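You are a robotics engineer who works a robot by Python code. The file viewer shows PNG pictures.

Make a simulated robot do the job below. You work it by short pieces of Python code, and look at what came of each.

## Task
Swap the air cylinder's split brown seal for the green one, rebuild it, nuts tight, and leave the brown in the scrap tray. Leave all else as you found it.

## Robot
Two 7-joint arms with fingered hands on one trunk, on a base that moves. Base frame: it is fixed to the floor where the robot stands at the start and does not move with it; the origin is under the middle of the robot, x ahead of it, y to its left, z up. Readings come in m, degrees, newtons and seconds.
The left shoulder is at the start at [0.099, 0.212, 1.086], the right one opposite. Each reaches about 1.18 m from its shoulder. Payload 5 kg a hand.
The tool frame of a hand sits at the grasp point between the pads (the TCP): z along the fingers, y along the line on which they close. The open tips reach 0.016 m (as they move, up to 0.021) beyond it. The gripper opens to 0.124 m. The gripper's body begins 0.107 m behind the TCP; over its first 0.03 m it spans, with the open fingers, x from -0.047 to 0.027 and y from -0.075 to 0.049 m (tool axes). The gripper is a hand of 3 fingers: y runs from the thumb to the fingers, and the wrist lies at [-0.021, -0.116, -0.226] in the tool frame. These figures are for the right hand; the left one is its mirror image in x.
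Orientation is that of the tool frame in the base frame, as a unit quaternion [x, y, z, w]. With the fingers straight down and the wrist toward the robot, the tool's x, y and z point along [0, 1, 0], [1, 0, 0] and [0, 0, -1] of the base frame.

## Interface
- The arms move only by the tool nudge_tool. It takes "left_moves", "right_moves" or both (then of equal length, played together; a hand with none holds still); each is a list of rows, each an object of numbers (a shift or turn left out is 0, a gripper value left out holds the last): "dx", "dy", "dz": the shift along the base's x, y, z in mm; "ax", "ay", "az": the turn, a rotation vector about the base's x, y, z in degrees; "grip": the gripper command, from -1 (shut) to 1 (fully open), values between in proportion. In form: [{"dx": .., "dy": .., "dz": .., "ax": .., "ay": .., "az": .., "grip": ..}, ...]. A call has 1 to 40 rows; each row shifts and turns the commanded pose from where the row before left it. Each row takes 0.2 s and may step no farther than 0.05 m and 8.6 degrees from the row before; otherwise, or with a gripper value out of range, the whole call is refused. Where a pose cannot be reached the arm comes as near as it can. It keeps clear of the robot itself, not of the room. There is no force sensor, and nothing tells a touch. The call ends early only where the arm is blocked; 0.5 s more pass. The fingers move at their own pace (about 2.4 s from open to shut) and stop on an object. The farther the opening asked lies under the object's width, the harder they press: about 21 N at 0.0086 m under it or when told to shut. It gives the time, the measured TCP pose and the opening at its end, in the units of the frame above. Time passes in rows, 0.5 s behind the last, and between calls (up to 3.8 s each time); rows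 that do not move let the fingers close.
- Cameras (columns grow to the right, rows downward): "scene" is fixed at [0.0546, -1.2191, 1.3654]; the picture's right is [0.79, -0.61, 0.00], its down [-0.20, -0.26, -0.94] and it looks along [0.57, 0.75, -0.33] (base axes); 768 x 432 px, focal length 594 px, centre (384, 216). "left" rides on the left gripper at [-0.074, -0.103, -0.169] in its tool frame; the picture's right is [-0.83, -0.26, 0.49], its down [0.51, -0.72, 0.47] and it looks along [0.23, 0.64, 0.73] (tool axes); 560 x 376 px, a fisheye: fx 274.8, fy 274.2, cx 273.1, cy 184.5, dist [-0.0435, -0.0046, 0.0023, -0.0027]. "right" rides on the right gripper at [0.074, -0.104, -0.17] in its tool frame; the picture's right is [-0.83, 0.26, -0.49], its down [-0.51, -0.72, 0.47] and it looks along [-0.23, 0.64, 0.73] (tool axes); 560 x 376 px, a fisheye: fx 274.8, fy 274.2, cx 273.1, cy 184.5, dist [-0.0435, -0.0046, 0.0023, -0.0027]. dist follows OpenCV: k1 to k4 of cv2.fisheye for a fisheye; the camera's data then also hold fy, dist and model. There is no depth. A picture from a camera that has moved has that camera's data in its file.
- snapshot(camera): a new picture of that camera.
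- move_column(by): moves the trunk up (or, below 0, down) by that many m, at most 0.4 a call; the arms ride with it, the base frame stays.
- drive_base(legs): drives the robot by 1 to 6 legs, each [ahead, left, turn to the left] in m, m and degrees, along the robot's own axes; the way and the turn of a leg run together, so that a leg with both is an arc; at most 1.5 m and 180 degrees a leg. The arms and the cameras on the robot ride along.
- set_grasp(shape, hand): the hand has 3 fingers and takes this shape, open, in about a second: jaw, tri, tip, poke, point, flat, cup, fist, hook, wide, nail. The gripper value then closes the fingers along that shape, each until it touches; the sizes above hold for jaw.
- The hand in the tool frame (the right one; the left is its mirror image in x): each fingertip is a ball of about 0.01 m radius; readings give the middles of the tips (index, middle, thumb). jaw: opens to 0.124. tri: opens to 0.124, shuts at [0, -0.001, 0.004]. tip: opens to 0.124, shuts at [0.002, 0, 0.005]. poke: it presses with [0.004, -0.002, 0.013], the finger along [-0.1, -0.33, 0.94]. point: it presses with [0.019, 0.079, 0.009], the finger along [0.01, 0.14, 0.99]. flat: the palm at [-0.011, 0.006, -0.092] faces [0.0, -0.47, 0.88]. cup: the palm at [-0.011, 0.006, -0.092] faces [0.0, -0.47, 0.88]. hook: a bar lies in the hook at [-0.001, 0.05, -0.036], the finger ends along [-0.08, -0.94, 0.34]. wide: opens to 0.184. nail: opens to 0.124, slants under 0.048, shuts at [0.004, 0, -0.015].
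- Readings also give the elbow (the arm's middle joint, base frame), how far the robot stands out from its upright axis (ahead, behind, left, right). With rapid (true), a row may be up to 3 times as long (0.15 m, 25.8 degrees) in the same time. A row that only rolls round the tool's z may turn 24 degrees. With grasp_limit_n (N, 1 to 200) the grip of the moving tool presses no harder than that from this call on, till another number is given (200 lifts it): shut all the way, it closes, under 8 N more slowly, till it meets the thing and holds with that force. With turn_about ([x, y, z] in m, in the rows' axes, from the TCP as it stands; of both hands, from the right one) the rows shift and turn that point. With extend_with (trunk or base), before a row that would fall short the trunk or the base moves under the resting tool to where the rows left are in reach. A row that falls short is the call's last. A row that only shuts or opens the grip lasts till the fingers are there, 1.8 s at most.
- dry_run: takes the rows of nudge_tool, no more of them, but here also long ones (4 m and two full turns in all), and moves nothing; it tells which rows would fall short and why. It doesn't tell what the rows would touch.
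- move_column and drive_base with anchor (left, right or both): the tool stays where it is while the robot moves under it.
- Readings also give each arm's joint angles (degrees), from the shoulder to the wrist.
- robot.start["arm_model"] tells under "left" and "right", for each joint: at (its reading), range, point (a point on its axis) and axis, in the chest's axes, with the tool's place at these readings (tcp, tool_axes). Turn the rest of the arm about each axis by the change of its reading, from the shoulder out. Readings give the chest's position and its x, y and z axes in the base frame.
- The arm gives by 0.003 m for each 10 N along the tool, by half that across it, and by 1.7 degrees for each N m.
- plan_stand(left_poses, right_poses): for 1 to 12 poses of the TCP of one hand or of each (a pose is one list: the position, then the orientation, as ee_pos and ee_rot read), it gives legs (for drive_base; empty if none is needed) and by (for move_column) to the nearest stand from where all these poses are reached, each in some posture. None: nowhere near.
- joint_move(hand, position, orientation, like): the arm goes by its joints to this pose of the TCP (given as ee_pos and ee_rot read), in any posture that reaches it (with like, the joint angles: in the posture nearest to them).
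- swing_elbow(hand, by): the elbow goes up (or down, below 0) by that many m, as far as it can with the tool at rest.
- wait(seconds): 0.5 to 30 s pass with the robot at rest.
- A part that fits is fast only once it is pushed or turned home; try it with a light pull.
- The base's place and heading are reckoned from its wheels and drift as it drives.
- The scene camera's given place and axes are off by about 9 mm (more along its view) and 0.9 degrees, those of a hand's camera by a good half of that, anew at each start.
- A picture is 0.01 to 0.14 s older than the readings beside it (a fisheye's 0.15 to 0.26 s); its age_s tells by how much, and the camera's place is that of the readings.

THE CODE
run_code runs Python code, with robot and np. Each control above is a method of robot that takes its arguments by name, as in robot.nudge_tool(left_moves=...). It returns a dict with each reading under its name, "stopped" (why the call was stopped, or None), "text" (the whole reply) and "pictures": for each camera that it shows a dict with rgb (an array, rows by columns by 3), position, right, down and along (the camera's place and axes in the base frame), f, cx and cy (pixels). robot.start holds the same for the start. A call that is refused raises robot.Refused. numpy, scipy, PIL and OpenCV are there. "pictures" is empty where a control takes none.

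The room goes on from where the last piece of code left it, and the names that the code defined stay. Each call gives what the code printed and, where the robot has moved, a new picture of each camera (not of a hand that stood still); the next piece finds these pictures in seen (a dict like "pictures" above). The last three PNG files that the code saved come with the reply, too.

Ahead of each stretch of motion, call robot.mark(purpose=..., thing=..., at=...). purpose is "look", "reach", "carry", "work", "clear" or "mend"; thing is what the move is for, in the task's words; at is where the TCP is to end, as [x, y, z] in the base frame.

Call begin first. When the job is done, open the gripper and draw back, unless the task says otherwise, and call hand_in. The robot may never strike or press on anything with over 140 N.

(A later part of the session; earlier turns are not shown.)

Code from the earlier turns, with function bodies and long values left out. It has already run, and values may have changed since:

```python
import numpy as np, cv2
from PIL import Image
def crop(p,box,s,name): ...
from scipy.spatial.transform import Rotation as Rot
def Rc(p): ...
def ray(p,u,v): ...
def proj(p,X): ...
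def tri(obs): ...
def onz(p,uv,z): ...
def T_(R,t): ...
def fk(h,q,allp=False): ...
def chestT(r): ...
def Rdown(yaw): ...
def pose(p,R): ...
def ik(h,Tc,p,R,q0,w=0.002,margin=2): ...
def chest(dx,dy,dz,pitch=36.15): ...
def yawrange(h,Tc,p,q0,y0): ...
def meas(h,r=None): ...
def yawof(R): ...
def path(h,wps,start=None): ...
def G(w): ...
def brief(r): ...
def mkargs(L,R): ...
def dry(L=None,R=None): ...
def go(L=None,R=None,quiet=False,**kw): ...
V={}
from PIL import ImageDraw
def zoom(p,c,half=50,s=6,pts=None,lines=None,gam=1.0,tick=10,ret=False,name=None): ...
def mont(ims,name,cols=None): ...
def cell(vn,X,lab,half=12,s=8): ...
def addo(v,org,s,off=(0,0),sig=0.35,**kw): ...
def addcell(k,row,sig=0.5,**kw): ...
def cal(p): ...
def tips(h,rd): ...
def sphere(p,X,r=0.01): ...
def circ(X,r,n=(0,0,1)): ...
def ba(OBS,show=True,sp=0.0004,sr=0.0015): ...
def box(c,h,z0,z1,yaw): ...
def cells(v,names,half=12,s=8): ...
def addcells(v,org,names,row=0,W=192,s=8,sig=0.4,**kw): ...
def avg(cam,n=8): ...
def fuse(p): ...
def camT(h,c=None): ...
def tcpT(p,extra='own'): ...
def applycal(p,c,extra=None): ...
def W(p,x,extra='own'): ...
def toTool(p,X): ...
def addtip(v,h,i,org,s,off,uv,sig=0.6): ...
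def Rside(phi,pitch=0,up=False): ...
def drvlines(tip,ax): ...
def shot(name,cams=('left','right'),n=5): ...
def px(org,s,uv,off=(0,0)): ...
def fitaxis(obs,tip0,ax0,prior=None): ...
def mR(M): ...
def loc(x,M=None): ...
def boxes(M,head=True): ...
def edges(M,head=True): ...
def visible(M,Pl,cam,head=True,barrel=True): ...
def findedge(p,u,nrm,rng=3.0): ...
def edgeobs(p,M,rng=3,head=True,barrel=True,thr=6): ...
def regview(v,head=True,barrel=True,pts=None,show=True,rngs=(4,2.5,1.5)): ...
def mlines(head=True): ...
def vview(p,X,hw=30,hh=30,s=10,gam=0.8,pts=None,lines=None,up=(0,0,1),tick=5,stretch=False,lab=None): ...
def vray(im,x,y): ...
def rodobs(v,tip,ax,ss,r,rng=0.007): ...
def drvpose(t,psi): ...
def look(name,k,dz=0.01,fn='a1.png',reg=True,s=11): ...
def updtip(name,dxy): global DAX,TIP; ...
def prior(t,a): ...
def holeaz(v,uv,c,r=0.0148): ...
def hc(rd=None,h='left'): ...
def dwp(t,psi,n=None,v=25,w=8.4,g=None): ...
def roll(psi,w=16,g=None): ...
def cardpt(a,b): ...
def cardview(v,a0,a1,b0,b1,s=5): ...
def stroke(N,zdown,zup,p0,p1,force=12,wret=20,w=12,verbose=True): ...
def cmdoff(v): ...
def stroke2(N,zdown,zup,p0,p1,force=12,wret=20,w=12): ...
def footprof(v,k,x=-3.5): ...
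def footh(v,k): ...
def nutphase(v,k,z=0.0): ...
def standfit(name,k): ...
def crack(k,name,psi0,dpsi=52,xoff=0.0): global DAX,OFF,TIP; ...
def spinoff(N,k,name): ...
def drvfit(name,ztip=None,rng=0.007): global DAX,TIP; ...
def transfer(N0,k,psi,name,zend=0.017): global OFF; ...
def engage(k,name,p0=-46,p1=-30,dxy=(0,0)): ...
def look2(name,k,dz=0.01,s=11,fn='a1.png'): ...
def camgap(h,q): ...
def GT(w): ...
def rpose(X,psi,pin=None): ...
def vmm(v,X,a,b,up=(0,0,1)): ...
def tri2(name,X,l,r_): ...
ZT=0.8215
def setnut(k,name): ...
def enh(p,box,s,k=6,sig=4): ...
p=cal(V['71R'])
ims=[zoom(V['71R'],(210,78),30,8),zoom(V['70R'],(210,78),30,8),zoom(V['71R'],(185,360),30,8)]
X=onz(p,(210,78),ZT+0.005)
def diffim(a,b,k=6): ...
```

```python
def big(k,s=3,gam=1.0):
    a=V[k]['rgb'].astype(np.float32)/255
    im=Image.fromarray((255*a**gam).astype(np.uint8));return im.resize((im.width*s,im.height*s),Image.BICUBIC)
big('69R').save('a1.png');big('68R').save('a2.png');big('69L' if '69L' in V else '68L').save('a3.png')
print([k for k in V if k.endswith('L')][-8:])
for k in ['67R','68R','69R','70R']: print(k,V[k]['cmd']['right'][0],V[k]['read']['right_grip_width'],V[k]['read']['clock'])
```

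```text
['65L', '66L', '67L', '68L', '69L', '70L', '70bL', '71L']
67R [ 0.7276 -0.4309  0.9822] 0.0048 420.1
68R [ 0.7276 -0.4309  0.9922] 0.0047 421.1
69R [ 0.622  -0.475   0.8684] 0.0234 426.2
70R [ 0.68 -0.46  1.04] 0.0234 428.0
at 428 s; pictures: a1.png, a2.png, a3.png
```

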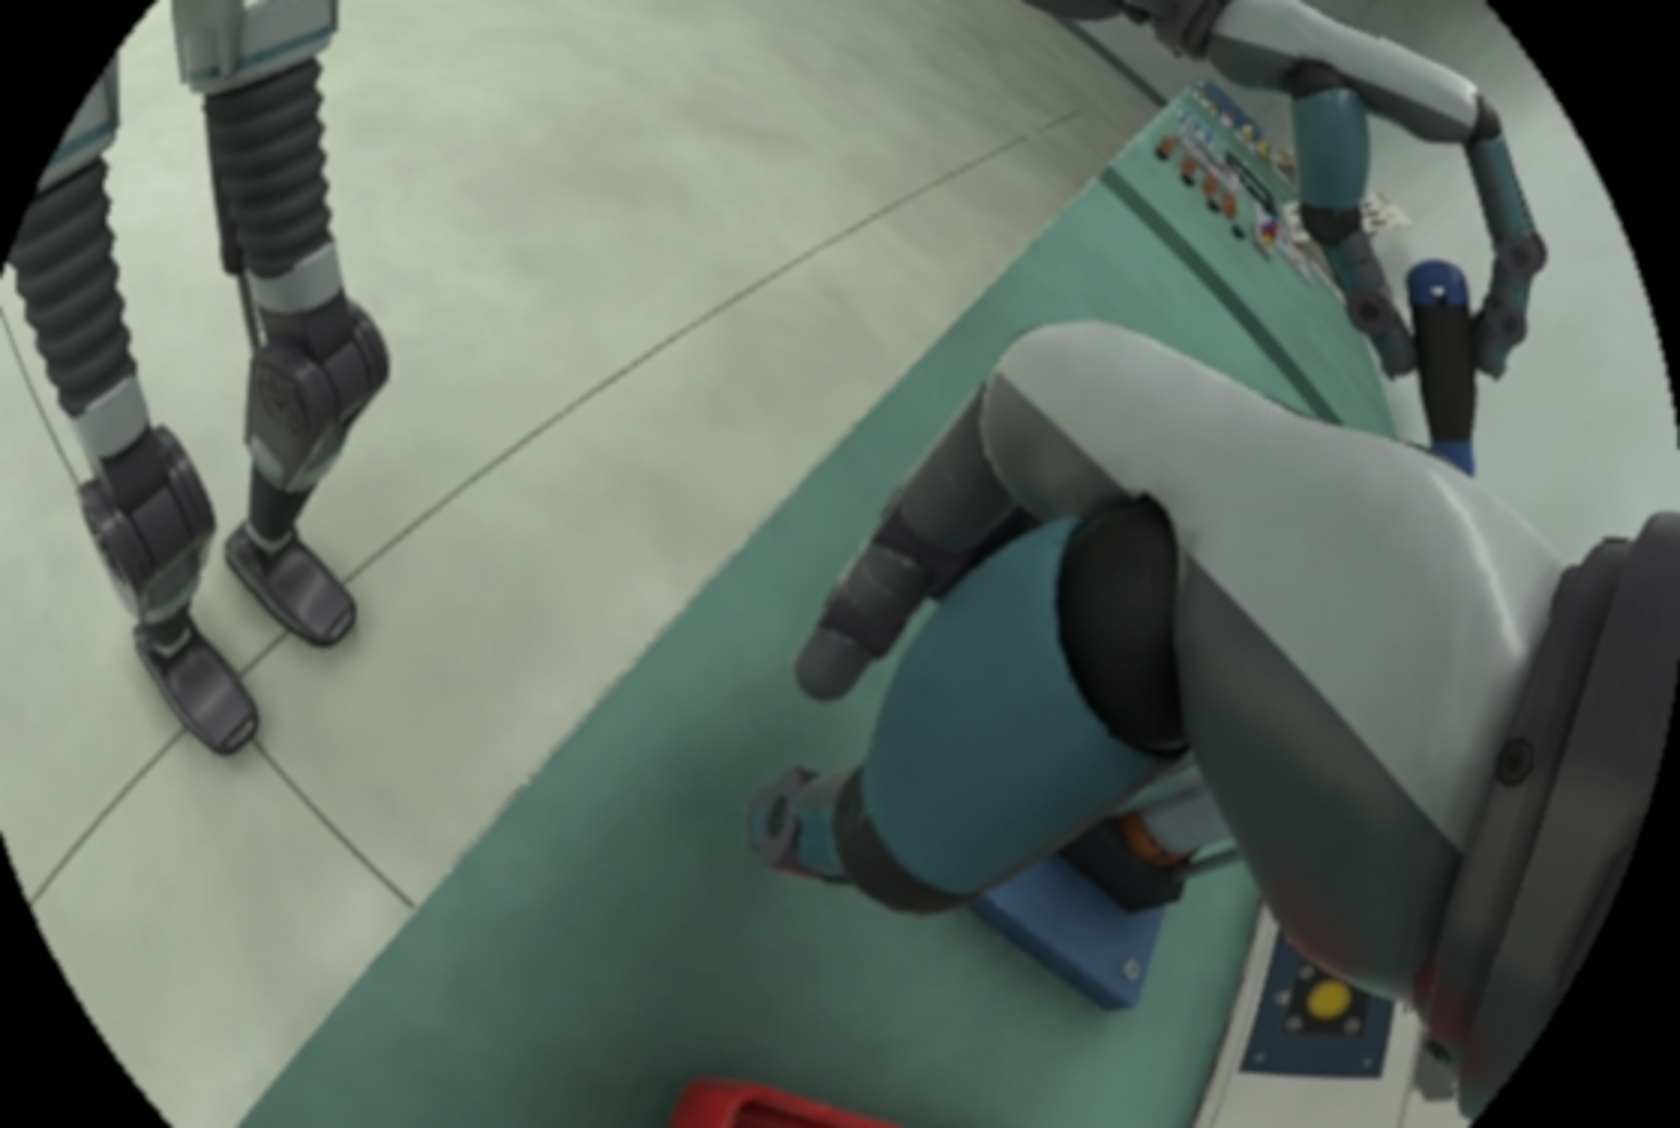

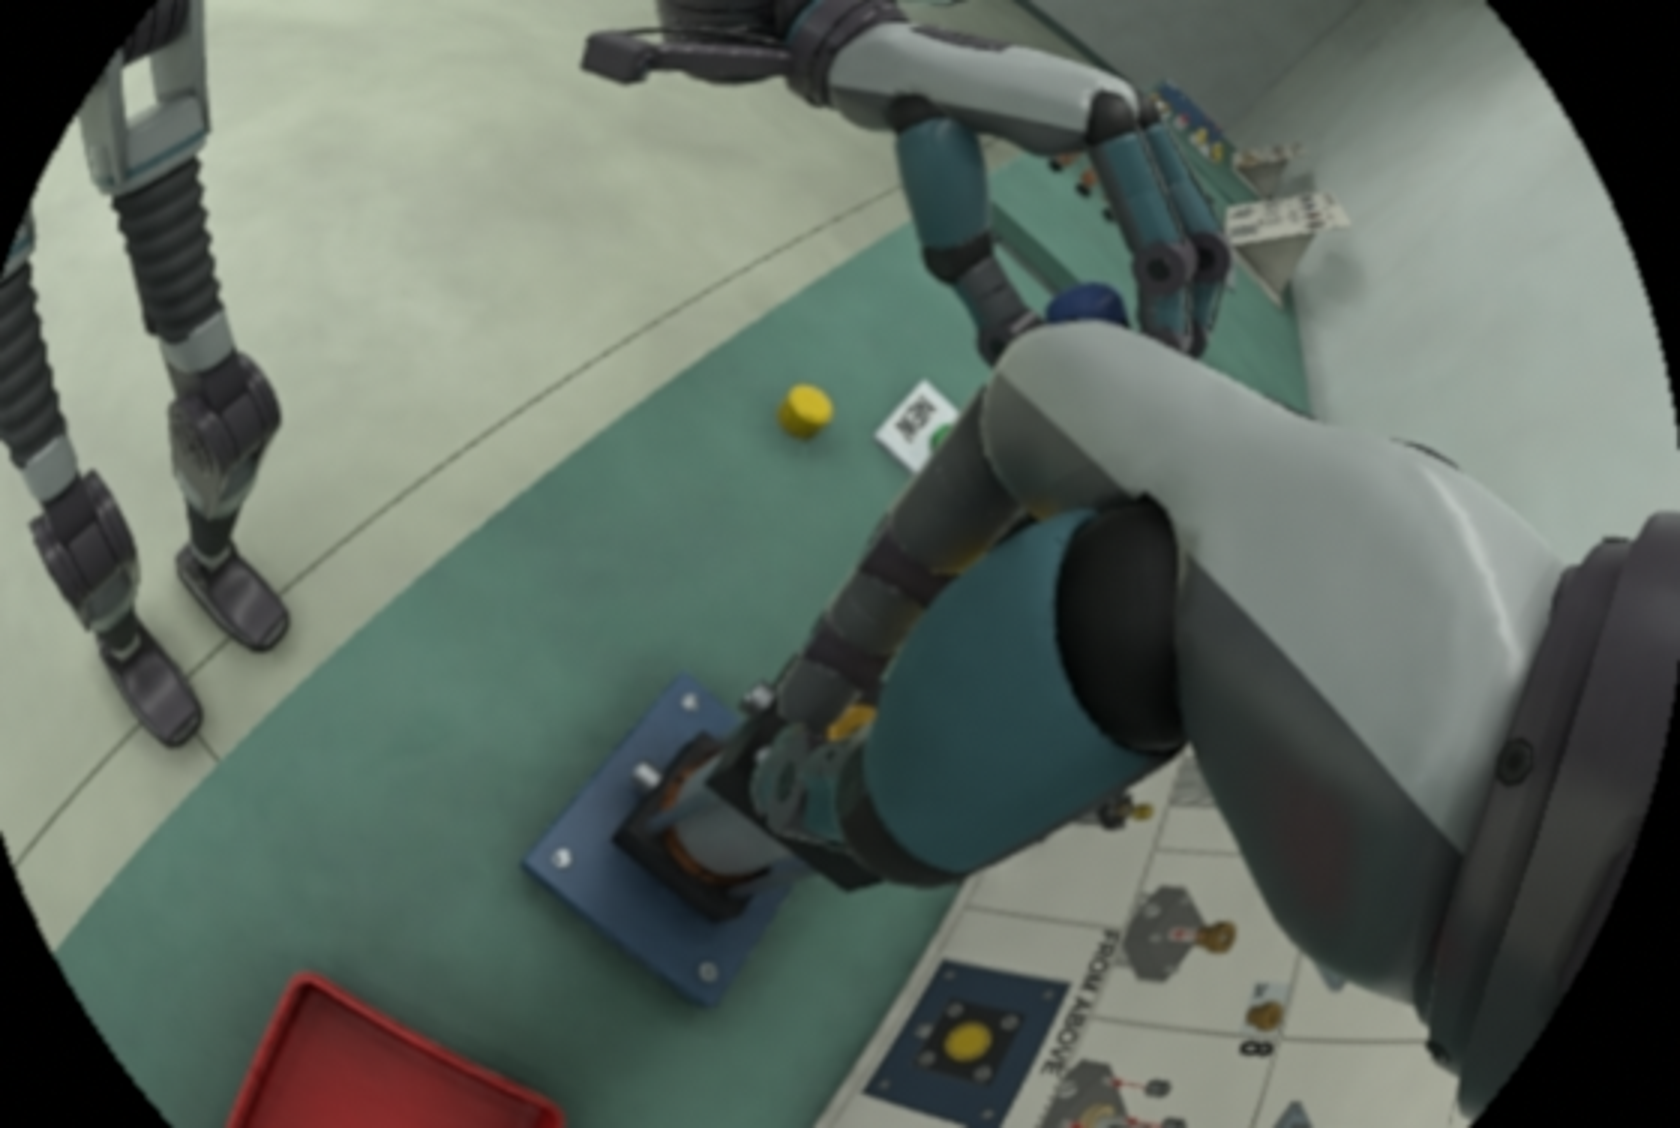

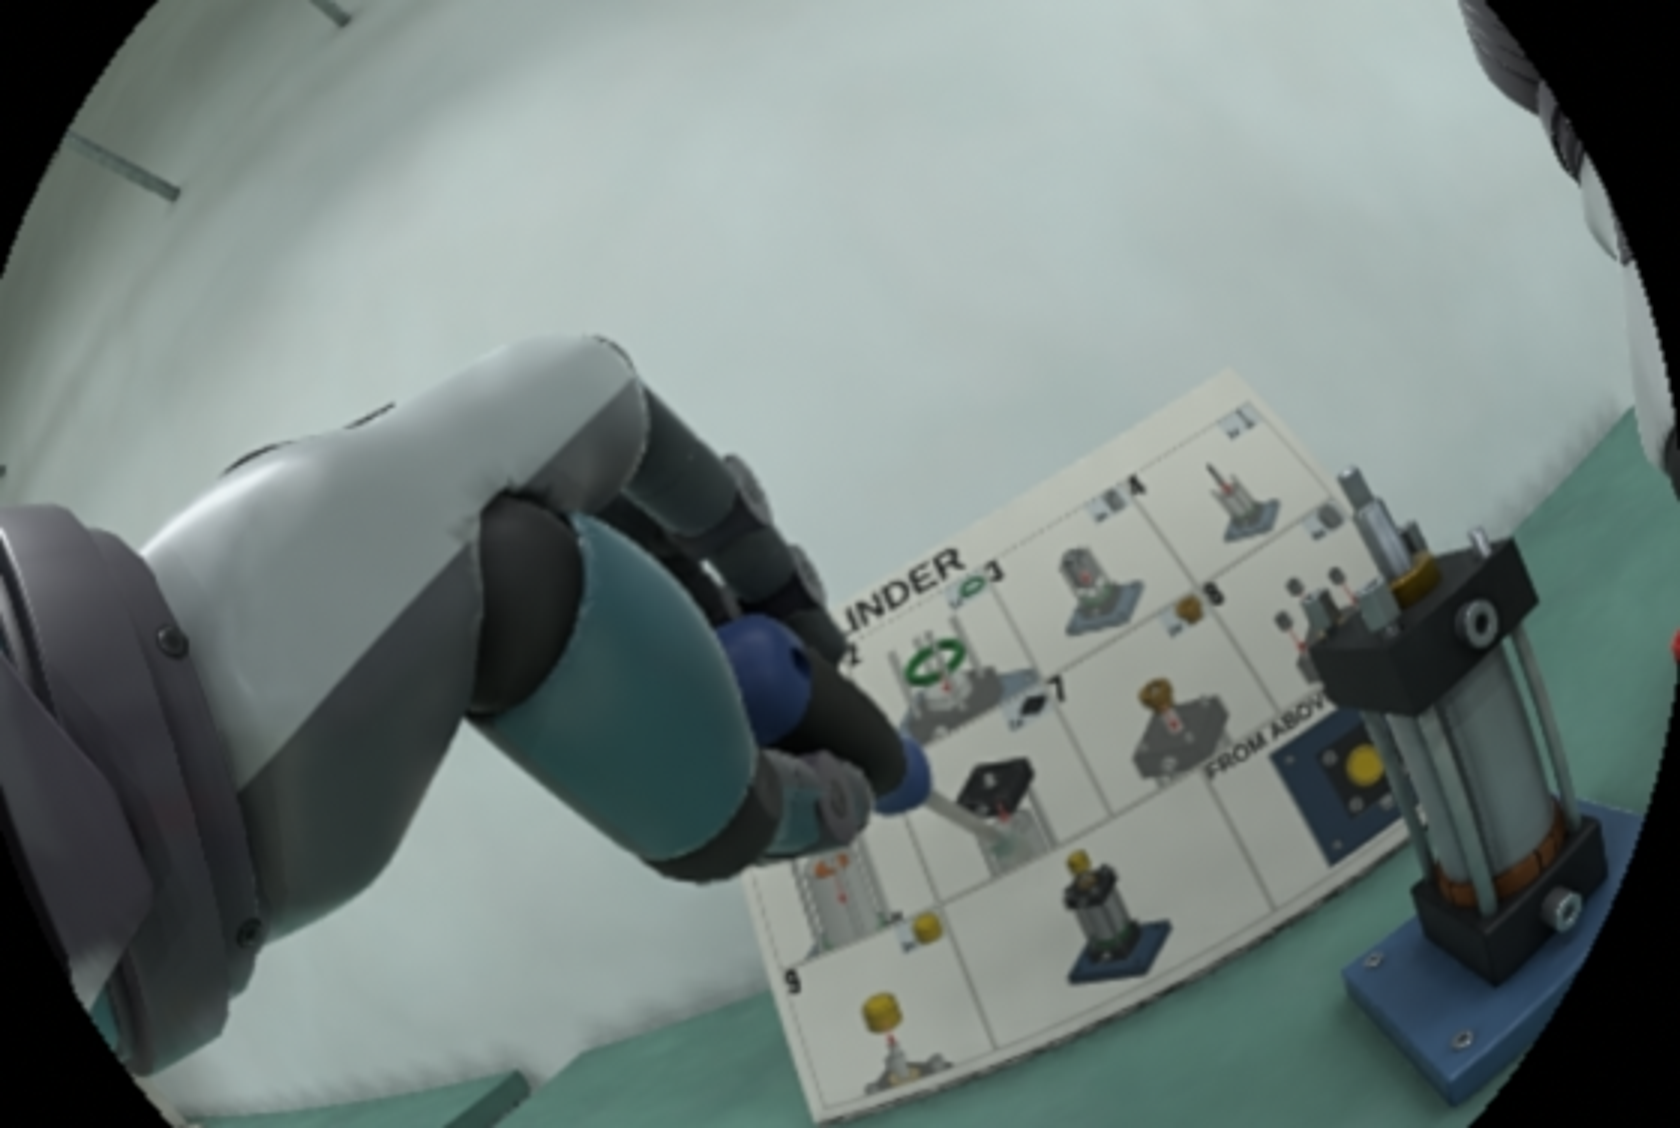

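```python
def planview(k,z,x0,x1,y0,y1,res,hp=None):
    p=V[k];q=cal(p)
    xs=np.arange(x1,x0,-res);ys=np.arange(y1,y0,-res)
    Gd=np.stack(np.broadcast_arrays(xs[:,None],ys[None,:],z),-1)
    u=proj(q,Gd).astype(np.float32)-.5
    a=p['rgb'].astype(np.float32)
    if hp:
        a=128+hp*(a-cv2.medianBlur(p['rgb'],7).astype(np.float32))
    o=cv2.remap(a,u[...,0],u[...,1],cv2.INTER_CUBIC,borderValue=0).clip(0,255).astype(np.uint8)
    fr=((Gd-q['position'])@np.array(q['along']))>0
    o[~fr]=0
    im=Image.fromarray(o);d=ImageDraw.Draw(im)
    st=0.1 if res<0.002 else 0.2
    for x in np.arange(np.ceil(x0/st)*st,x1,st): d.text((2,(x1-x)/res-5),'x%.1f'%x,fill=(255,255,0))
    for y in np.arange(np.ceil(y0/st)*st,y1,st): d.text(((y1-y)/res-10,2),'y%.1f'%y,fill=(255,255,0))
    d.text((40,im.height-14),k,fill=(255,255,0))
    return im
mont([planview(k,0.005,-0.5,1.0,-1.1,0.7,0.002,hp=6) for k in ('68R','69R','71R')],'a1.png',2)
mont([planview(k,ZT+0.005,0.5,1.1,-0.8,0.1,0.001) for k in ('69R','71R','71L')],'a2.png',2)
```

```text
at 428 s; pictures: a1.png, a2.png
```

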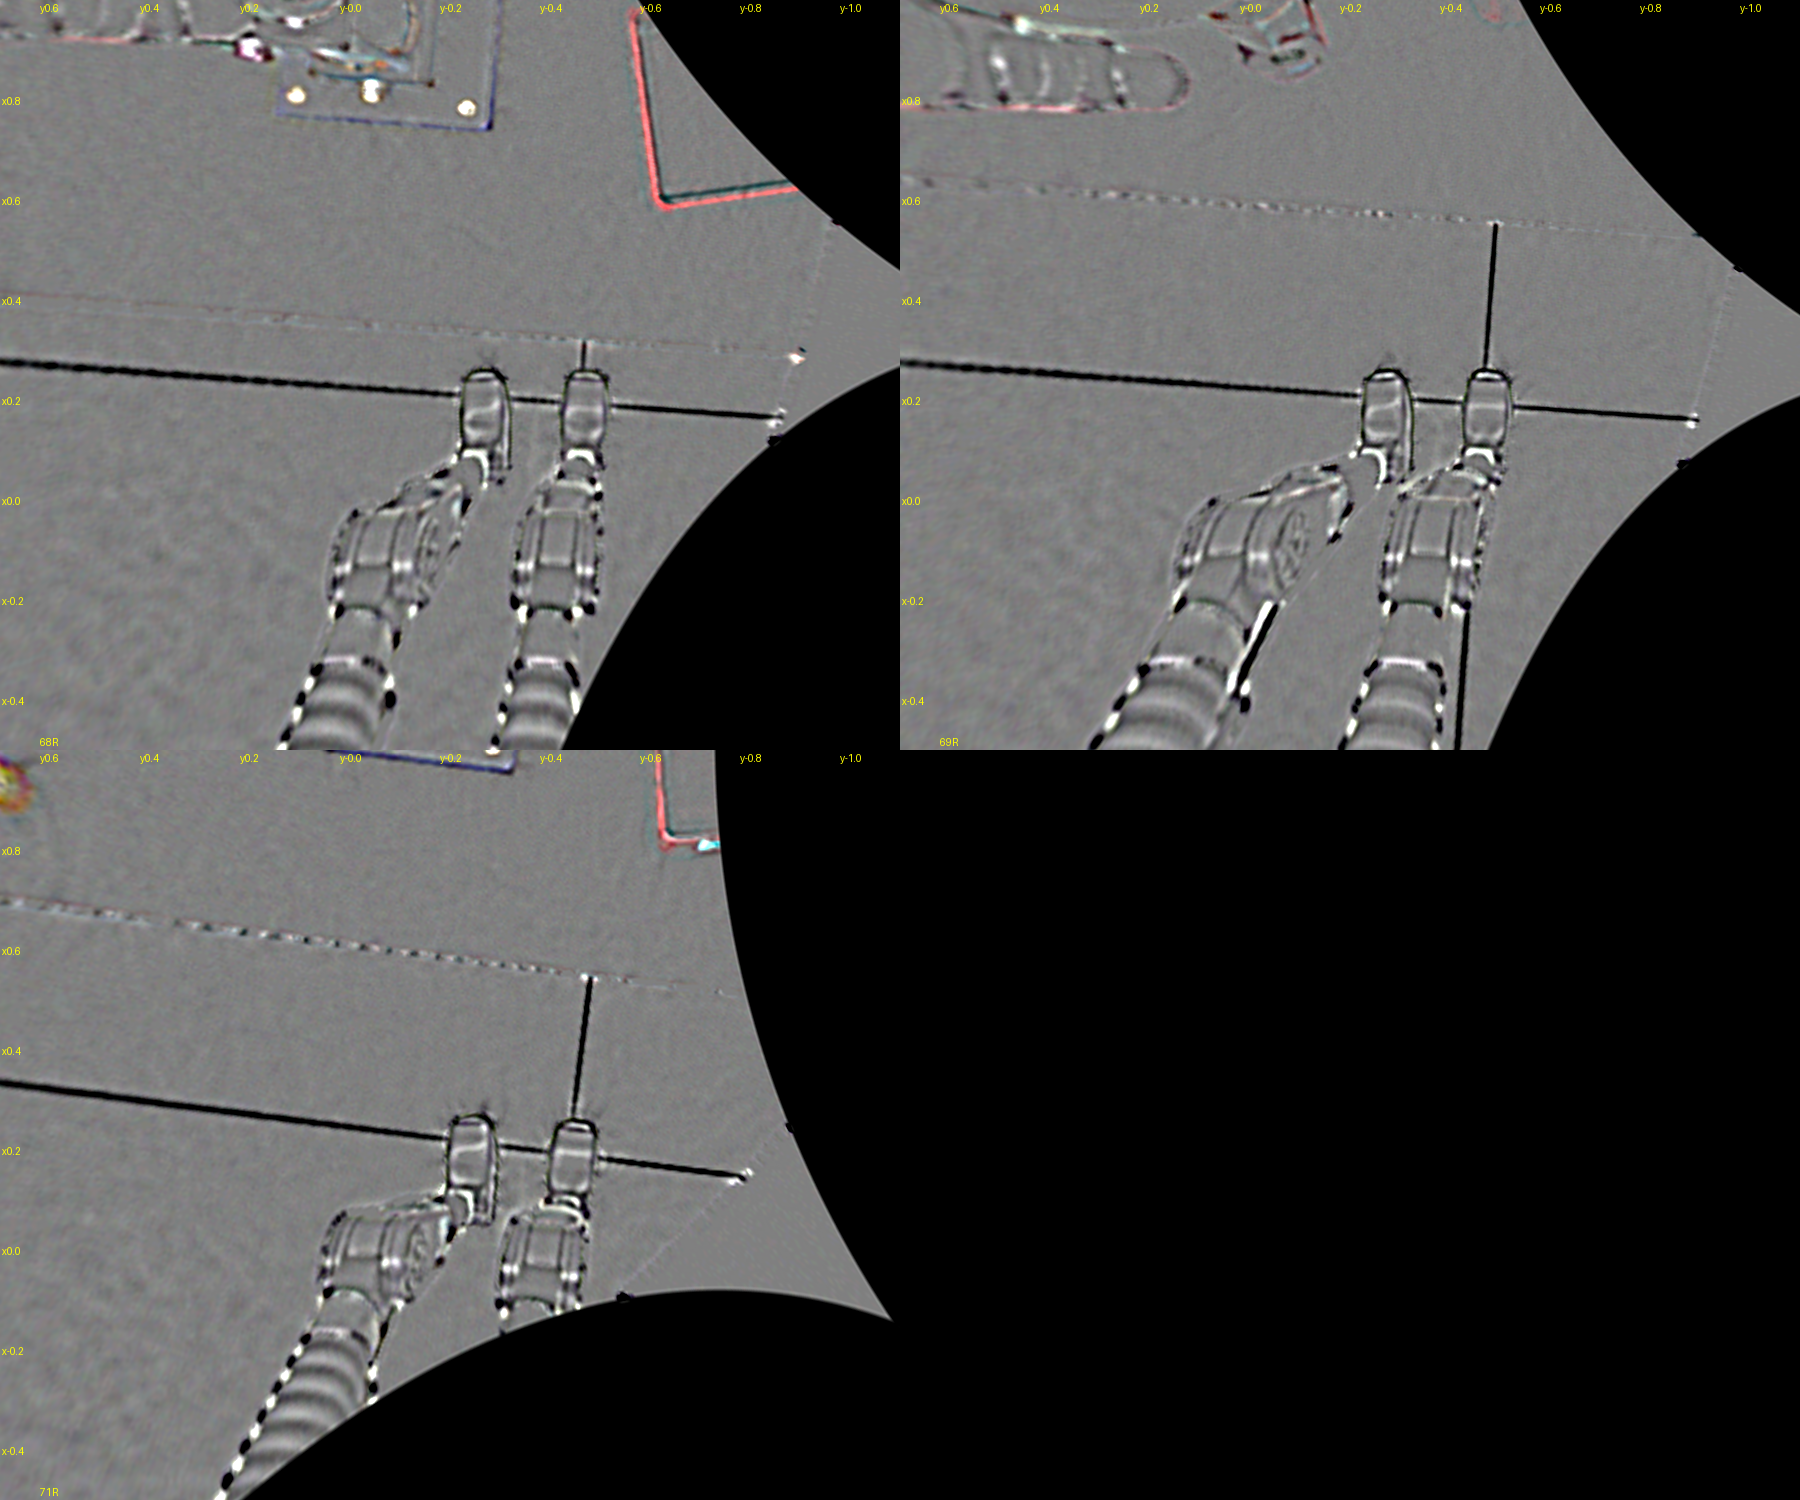

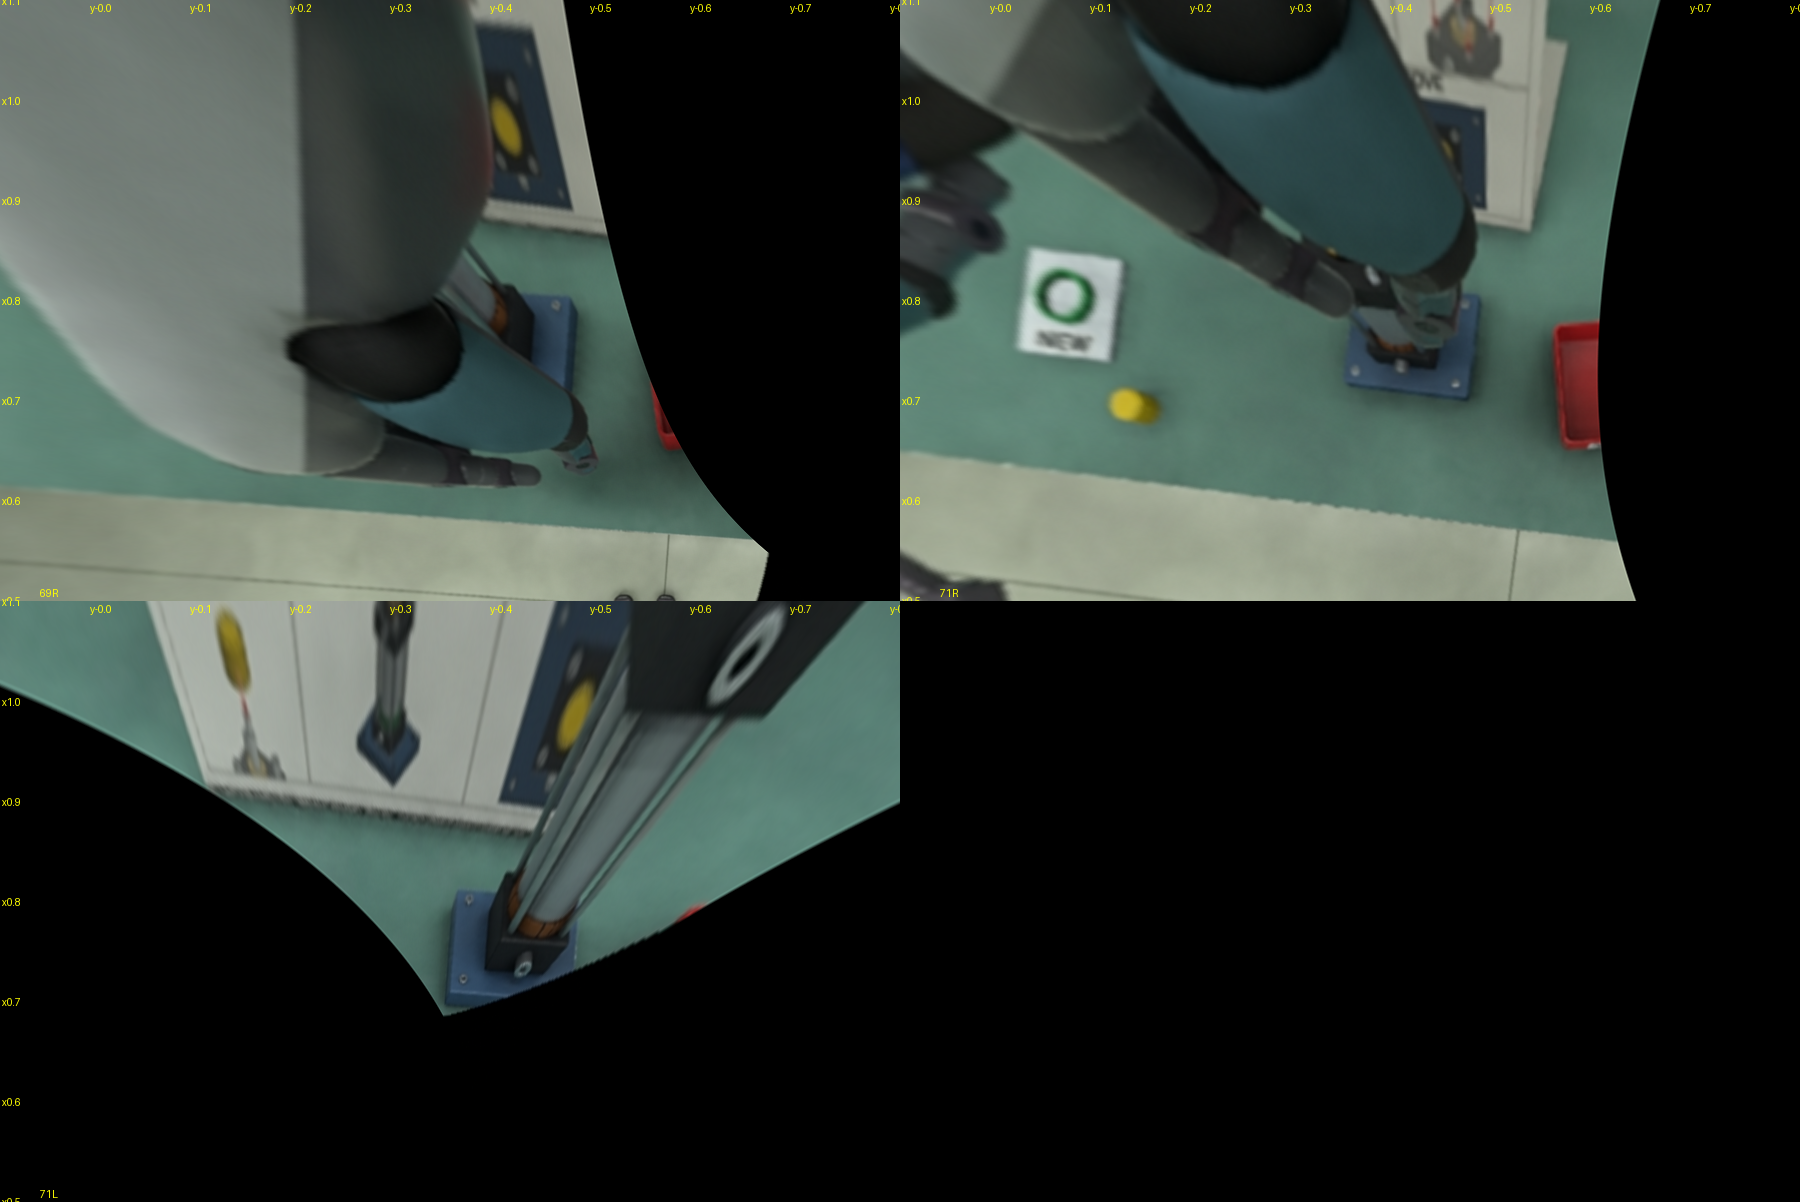

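```python
# free-view mask of right camera (hand blocks the right part)
from PIL import ImageDraw
mk=Image.new('L',(560,376),0);d=ImageDraw.Draw(mk)
d.ellipse([273-285,184-285,273+285,184+285],fill=255)
d.polygon([(330,110),(365,105),(470,145),(560,170),(560,376),(490,376),(470,330),(395,255),(310,305),(248,285),(262,220)],fill=0)
MASKR=np.array(mk)>0
CAMR_P=np.array([0.074,-0.104,-0.17]);CAMR_A=dict(right=np.array([-0.83,0.26,-0.49]),down=np.array([-0.51,-0.72,0.47]),along=np.array([-0.23,0.64,0.73]))
def fakecam(p,R):
    q={k:V['71R'][k] for k in('f','fy','cx','cy','dist','model')}
    q['position']=np.array(p)+R.apply(CAMR_P)
    for k,v in CAMR_A.items(): q[k]=R.apply(v/np.linalg.norm(v))
    return q
def cover(q,z,x0,x1,y0,y1,res):
    xs=np.arange(x1,x0,-res);ys=np.arange(y1,y0,-res)
    Gd=np.stack(np.broadcast_arrays(xs[:,None],ys[None,:],z),-1);u=proj(q,Gd)
    ok=(u[...,0]>0)&(u[...,0]<559)&(u[...,1]>0)&(u[...,1]<375)&(((Gd-q['position'])@q['along'])>0)
    ok[ok]=MASKR[u[...,1][ok].astype(int),u[...,0][ok].astype(int)]
    if z<0.5:
        c=q['position'];t=(c[2]-0.8)/(c[2]-z);P=c+(Gd-c)*t
        ok&=P[...,0]<0.575+0.07*(P[...,1]+0.5)
    return ok,xs,ys
def showcov(cands,name):
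    ims=[]
    for p,R in cands:
        q=fakecam(p,R);print(np.round(q['position'],2))
        f,xs,ys=cover(q,0,-1.2,1.3,-2.0,0.5,0.01);b,_,_=cover(q,ZT,-1.2,1.3,-2.0,0.5,0.01)
        b&=xs[:,None]>0.57
        a=np.zeros(f.shape+(3,),np.uint8);a[...,0]=f*200;a[...,1]=b*200
        im=Image.fromarray(a).resize((500,500),Image.NEAREST);d=ImageDraw.Draw(im)
        for x in np.arange(-1,1.3,0.5): d.text((2,(1.3-x)*200-5),'x%.1f'%x,fill=(255,255,255))
        for y in np.arange(-1.5,0.5,0.5): d.text(((0.5-y)*200-10,2),'y%.1f'%y,fill=(255,255,255))
        d.ellipse([(0.5+0.37)*200-20,(1.3-0.15)*200-20,(0.5+0.37)*200+20,(1.3-0.15)*200+20],outline=(0,0,255))
        ims.append(im)
    mont(ims,name,3)
def tilt(R,ax,deg): return Rot.from_rotvec(np.radians(deg)*np.array(ax,float))*R
cands=[((0.60,-0.75,1.02),Rdown(60)),((0.55,-0.85,1.02),Rdown(30)),((0.52,-0.90,1.02),Rdown(0)),((0.5,-0.95,1.02),Rdown(-30)),
       ((0.50,-0.95,1.0),tilt(Rdown(20),(0,1,0),20)),((0.45,-1.0,1.0),tilt(Rdown(60),(1,0,0),-20))]
showcov(cands,'a1.png')
```

```text
[ 0.48 -0.8   1.19]
[ 0.42 -0.84  1.19]
[ 0.42 -0.83  1.19]
[ 0.45 -0.83  1.19]
[ 0.44 -0.92  1.2 ]
[ 0.33 -0.99  1.18]
at 428 s; pictures: a1.png
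```

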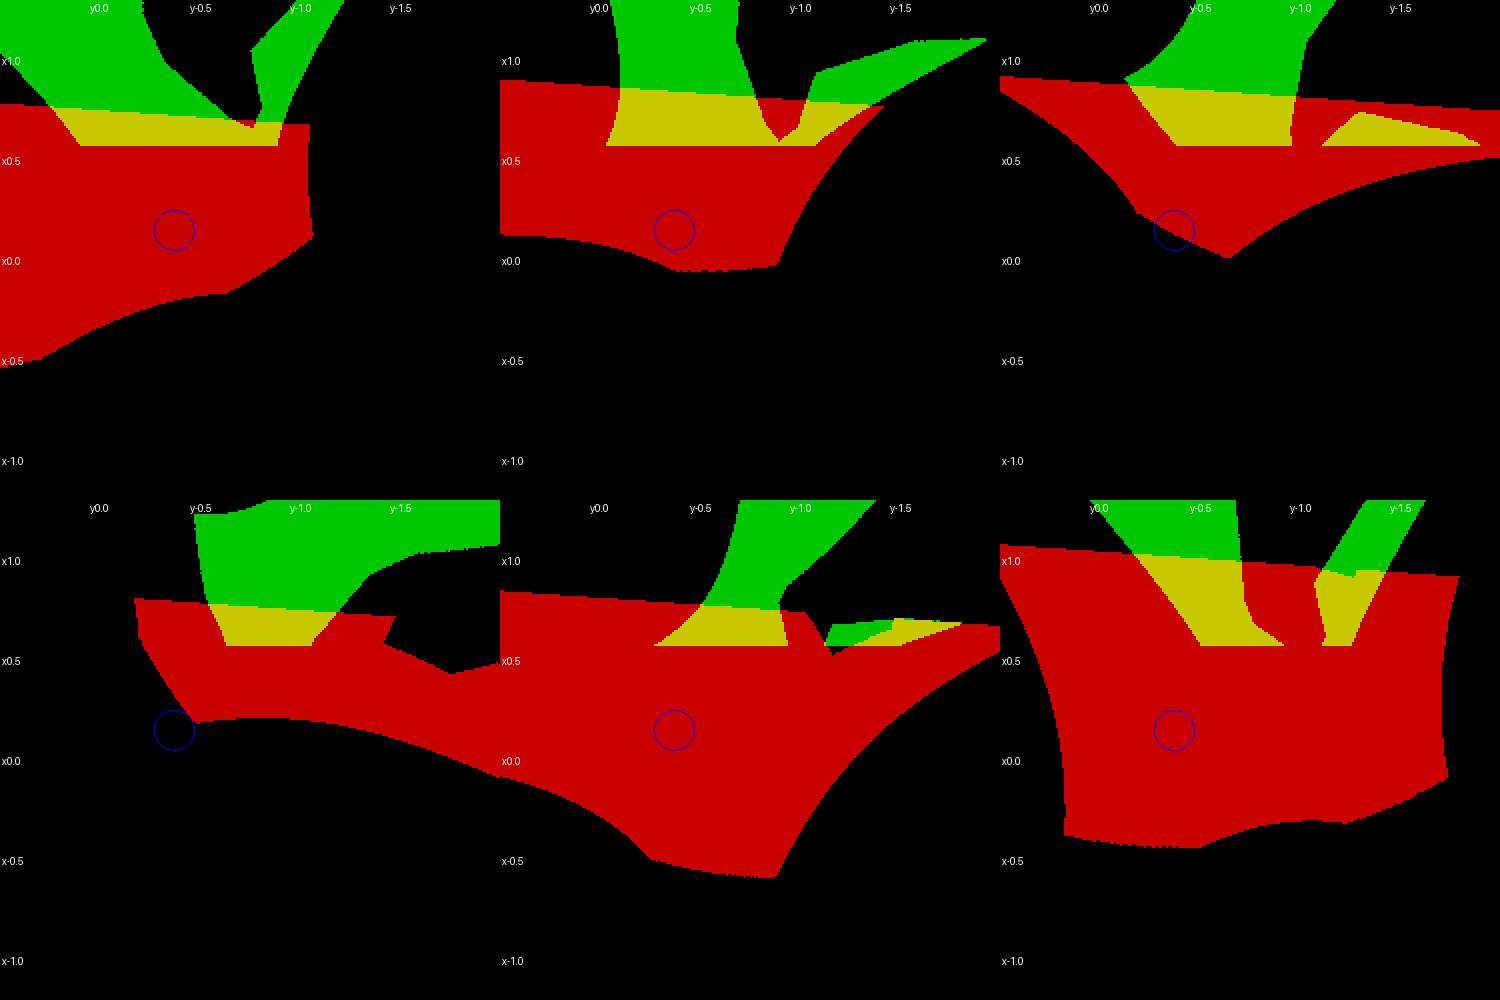

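```python
Rl=tilt(Rdown(20),(0,1,0),10)
wp=[dict(p=[0.55,-0.90,1.02],R=Rl,v=40)]
t=dry(R=wp)
```

```text
12 rows: every row is in reach
right fingertips at the last pose, as now bent (base frame): [[0.57, -0.892, 1.011], [0.562, -0.915, 1.075], [0.529, -0.909, 1.019]]
at 428 s; pictures: scene
```

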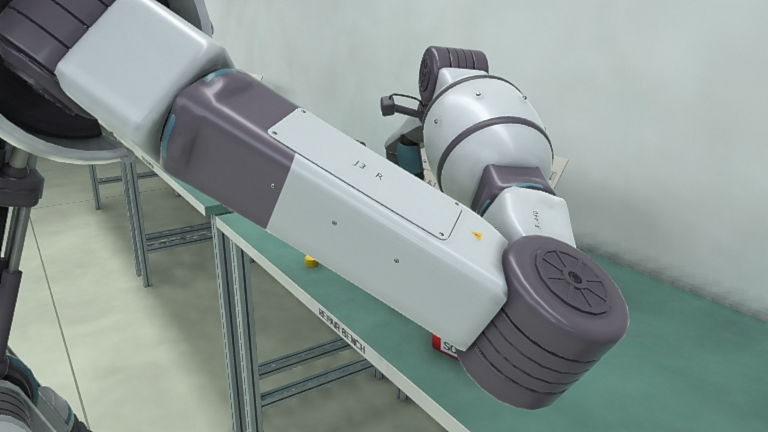

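```python
robot.mark(purpose="mend",thing="dropped nut",at=[0.55,-0.90,1.02])
go(R=wp)
shot('72',('right','scene'))
big('72R').save('a1.png')
mont([planview('72R',0.005,-0.5,1.0,-1.6,0.2,0.002,hp=6),planview('72R',ZT+0.005,0.5,1.2,-1.1,-0.2,0.001)],'a2.png',2)
```

```text
t 431.0 stopped: None chest [0.1736, -0.372, 1.3361]
left [ 0.7537 -0.2388  1.0269] err mm [ 1.  -1.1  1.9] deg [-0.02 -0.01 -0.04] w 0.0234 q [109.6, 46.4, -143.4, 133.8, -45.6, -94.1, 125.7]
right [ 0.5504 -0.9013  1.0186] err mm [ 0.4 -1.3 -1.4] deg [0.28 0.18 0.17] w 0.0234 q [42.3, 116.3, -54.8, 125.4, 107.1, -28.3, -11.9]
at 431 s; pictures: scene, right, a1.png, a2.png
```

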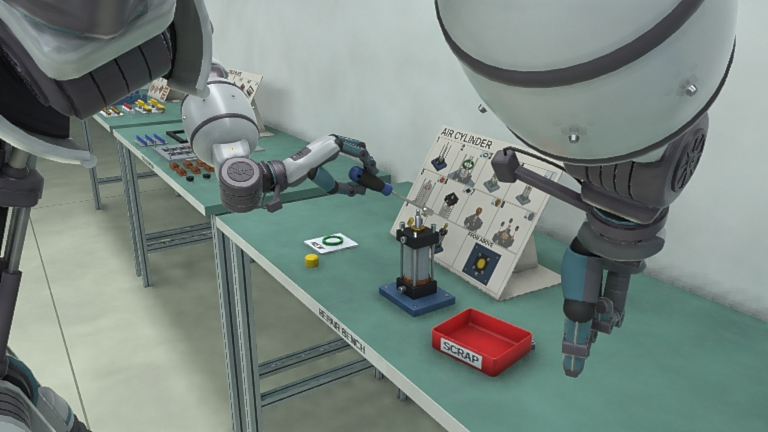

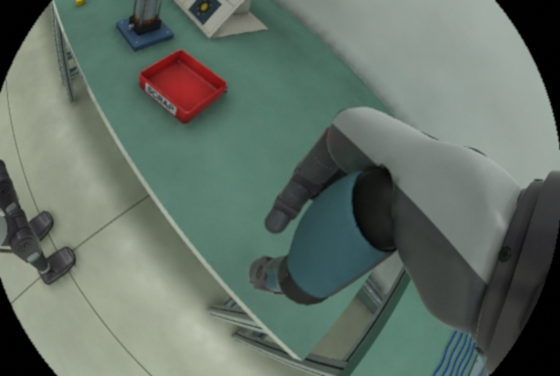

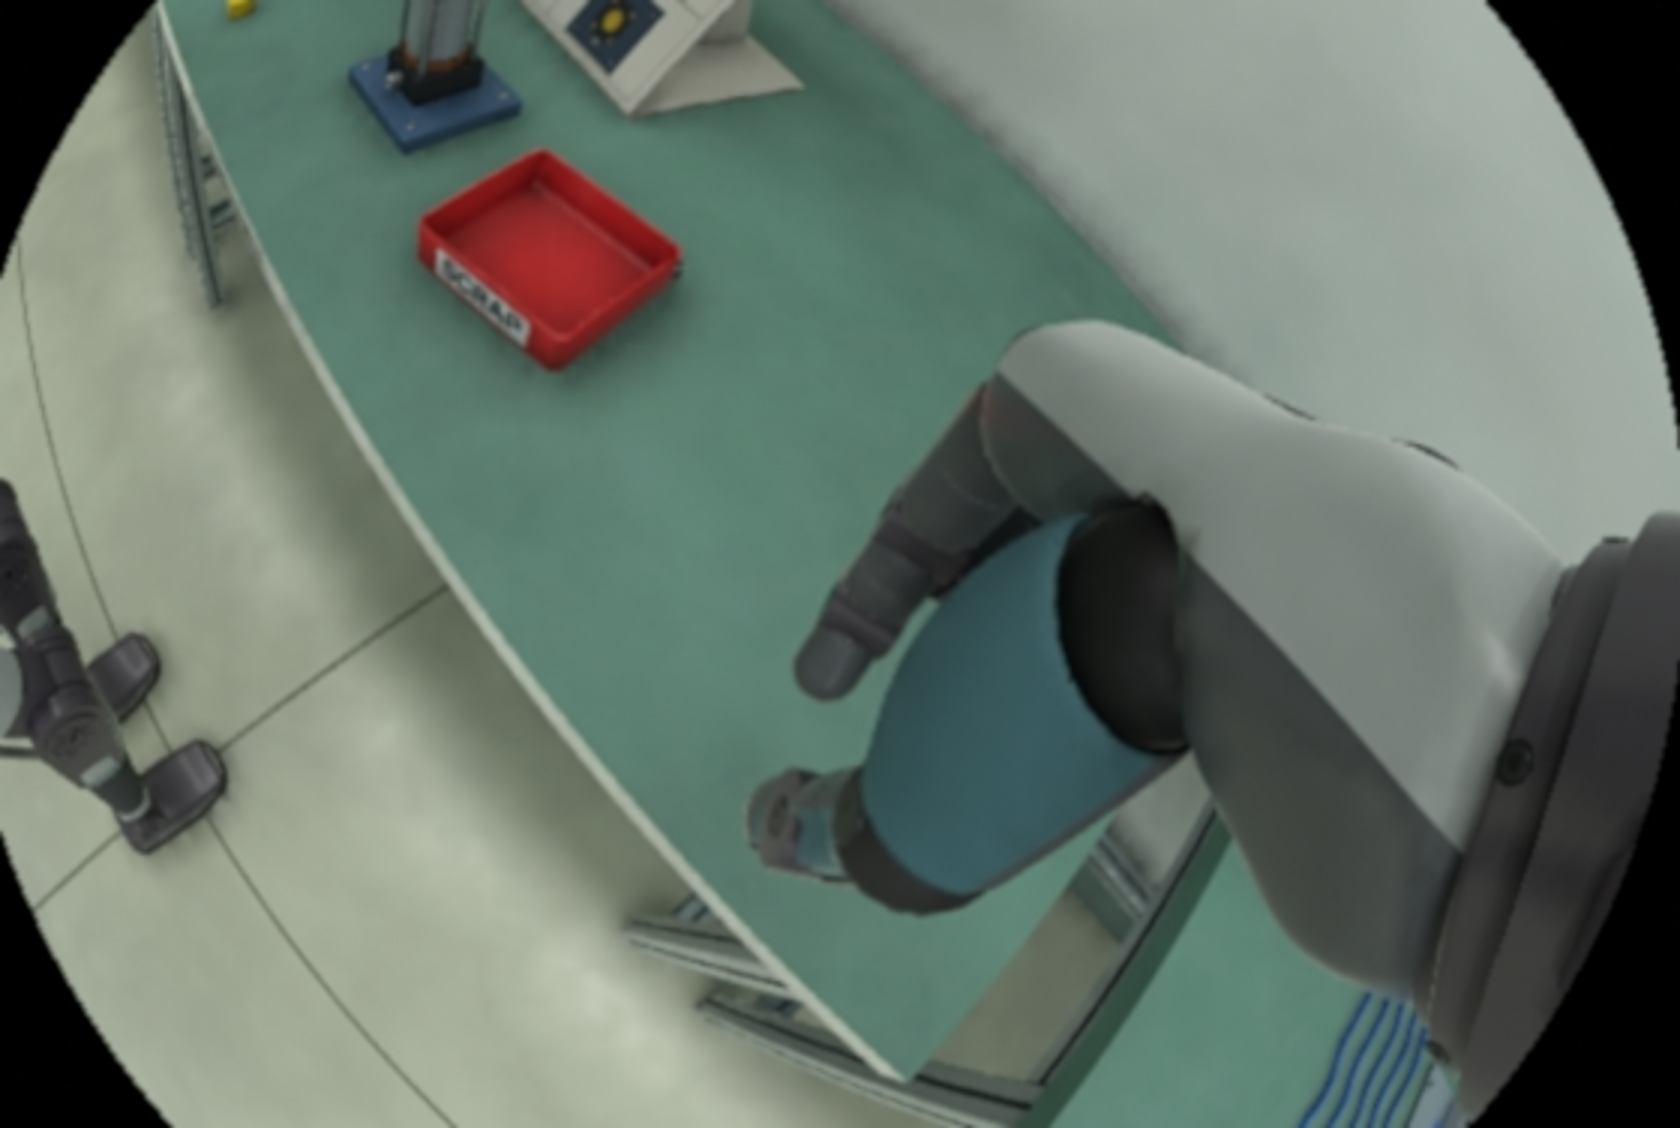

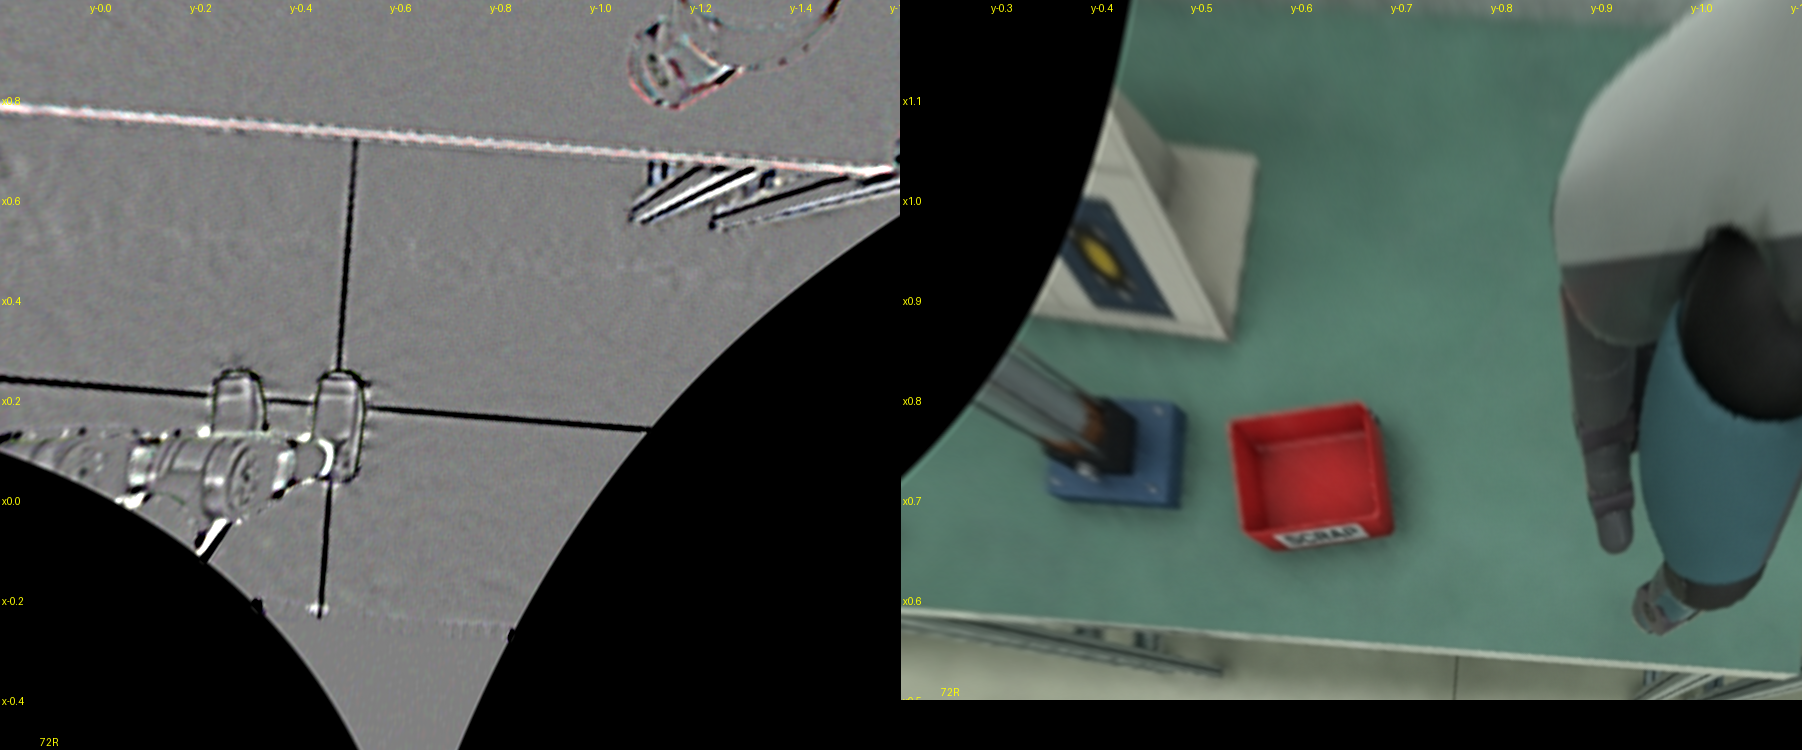

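```python
ims=[zoom(V['72S'],(530,345),20,14),zoom(V['72R'],(224,90),20,14)]
for k in ('62S','27S','13S','1S'): ims.append(zoom(V[k],(530,345),20,14))
mont(ims,'a1.png',3)
```

```text
at 431 s; pictures: a1.png
```

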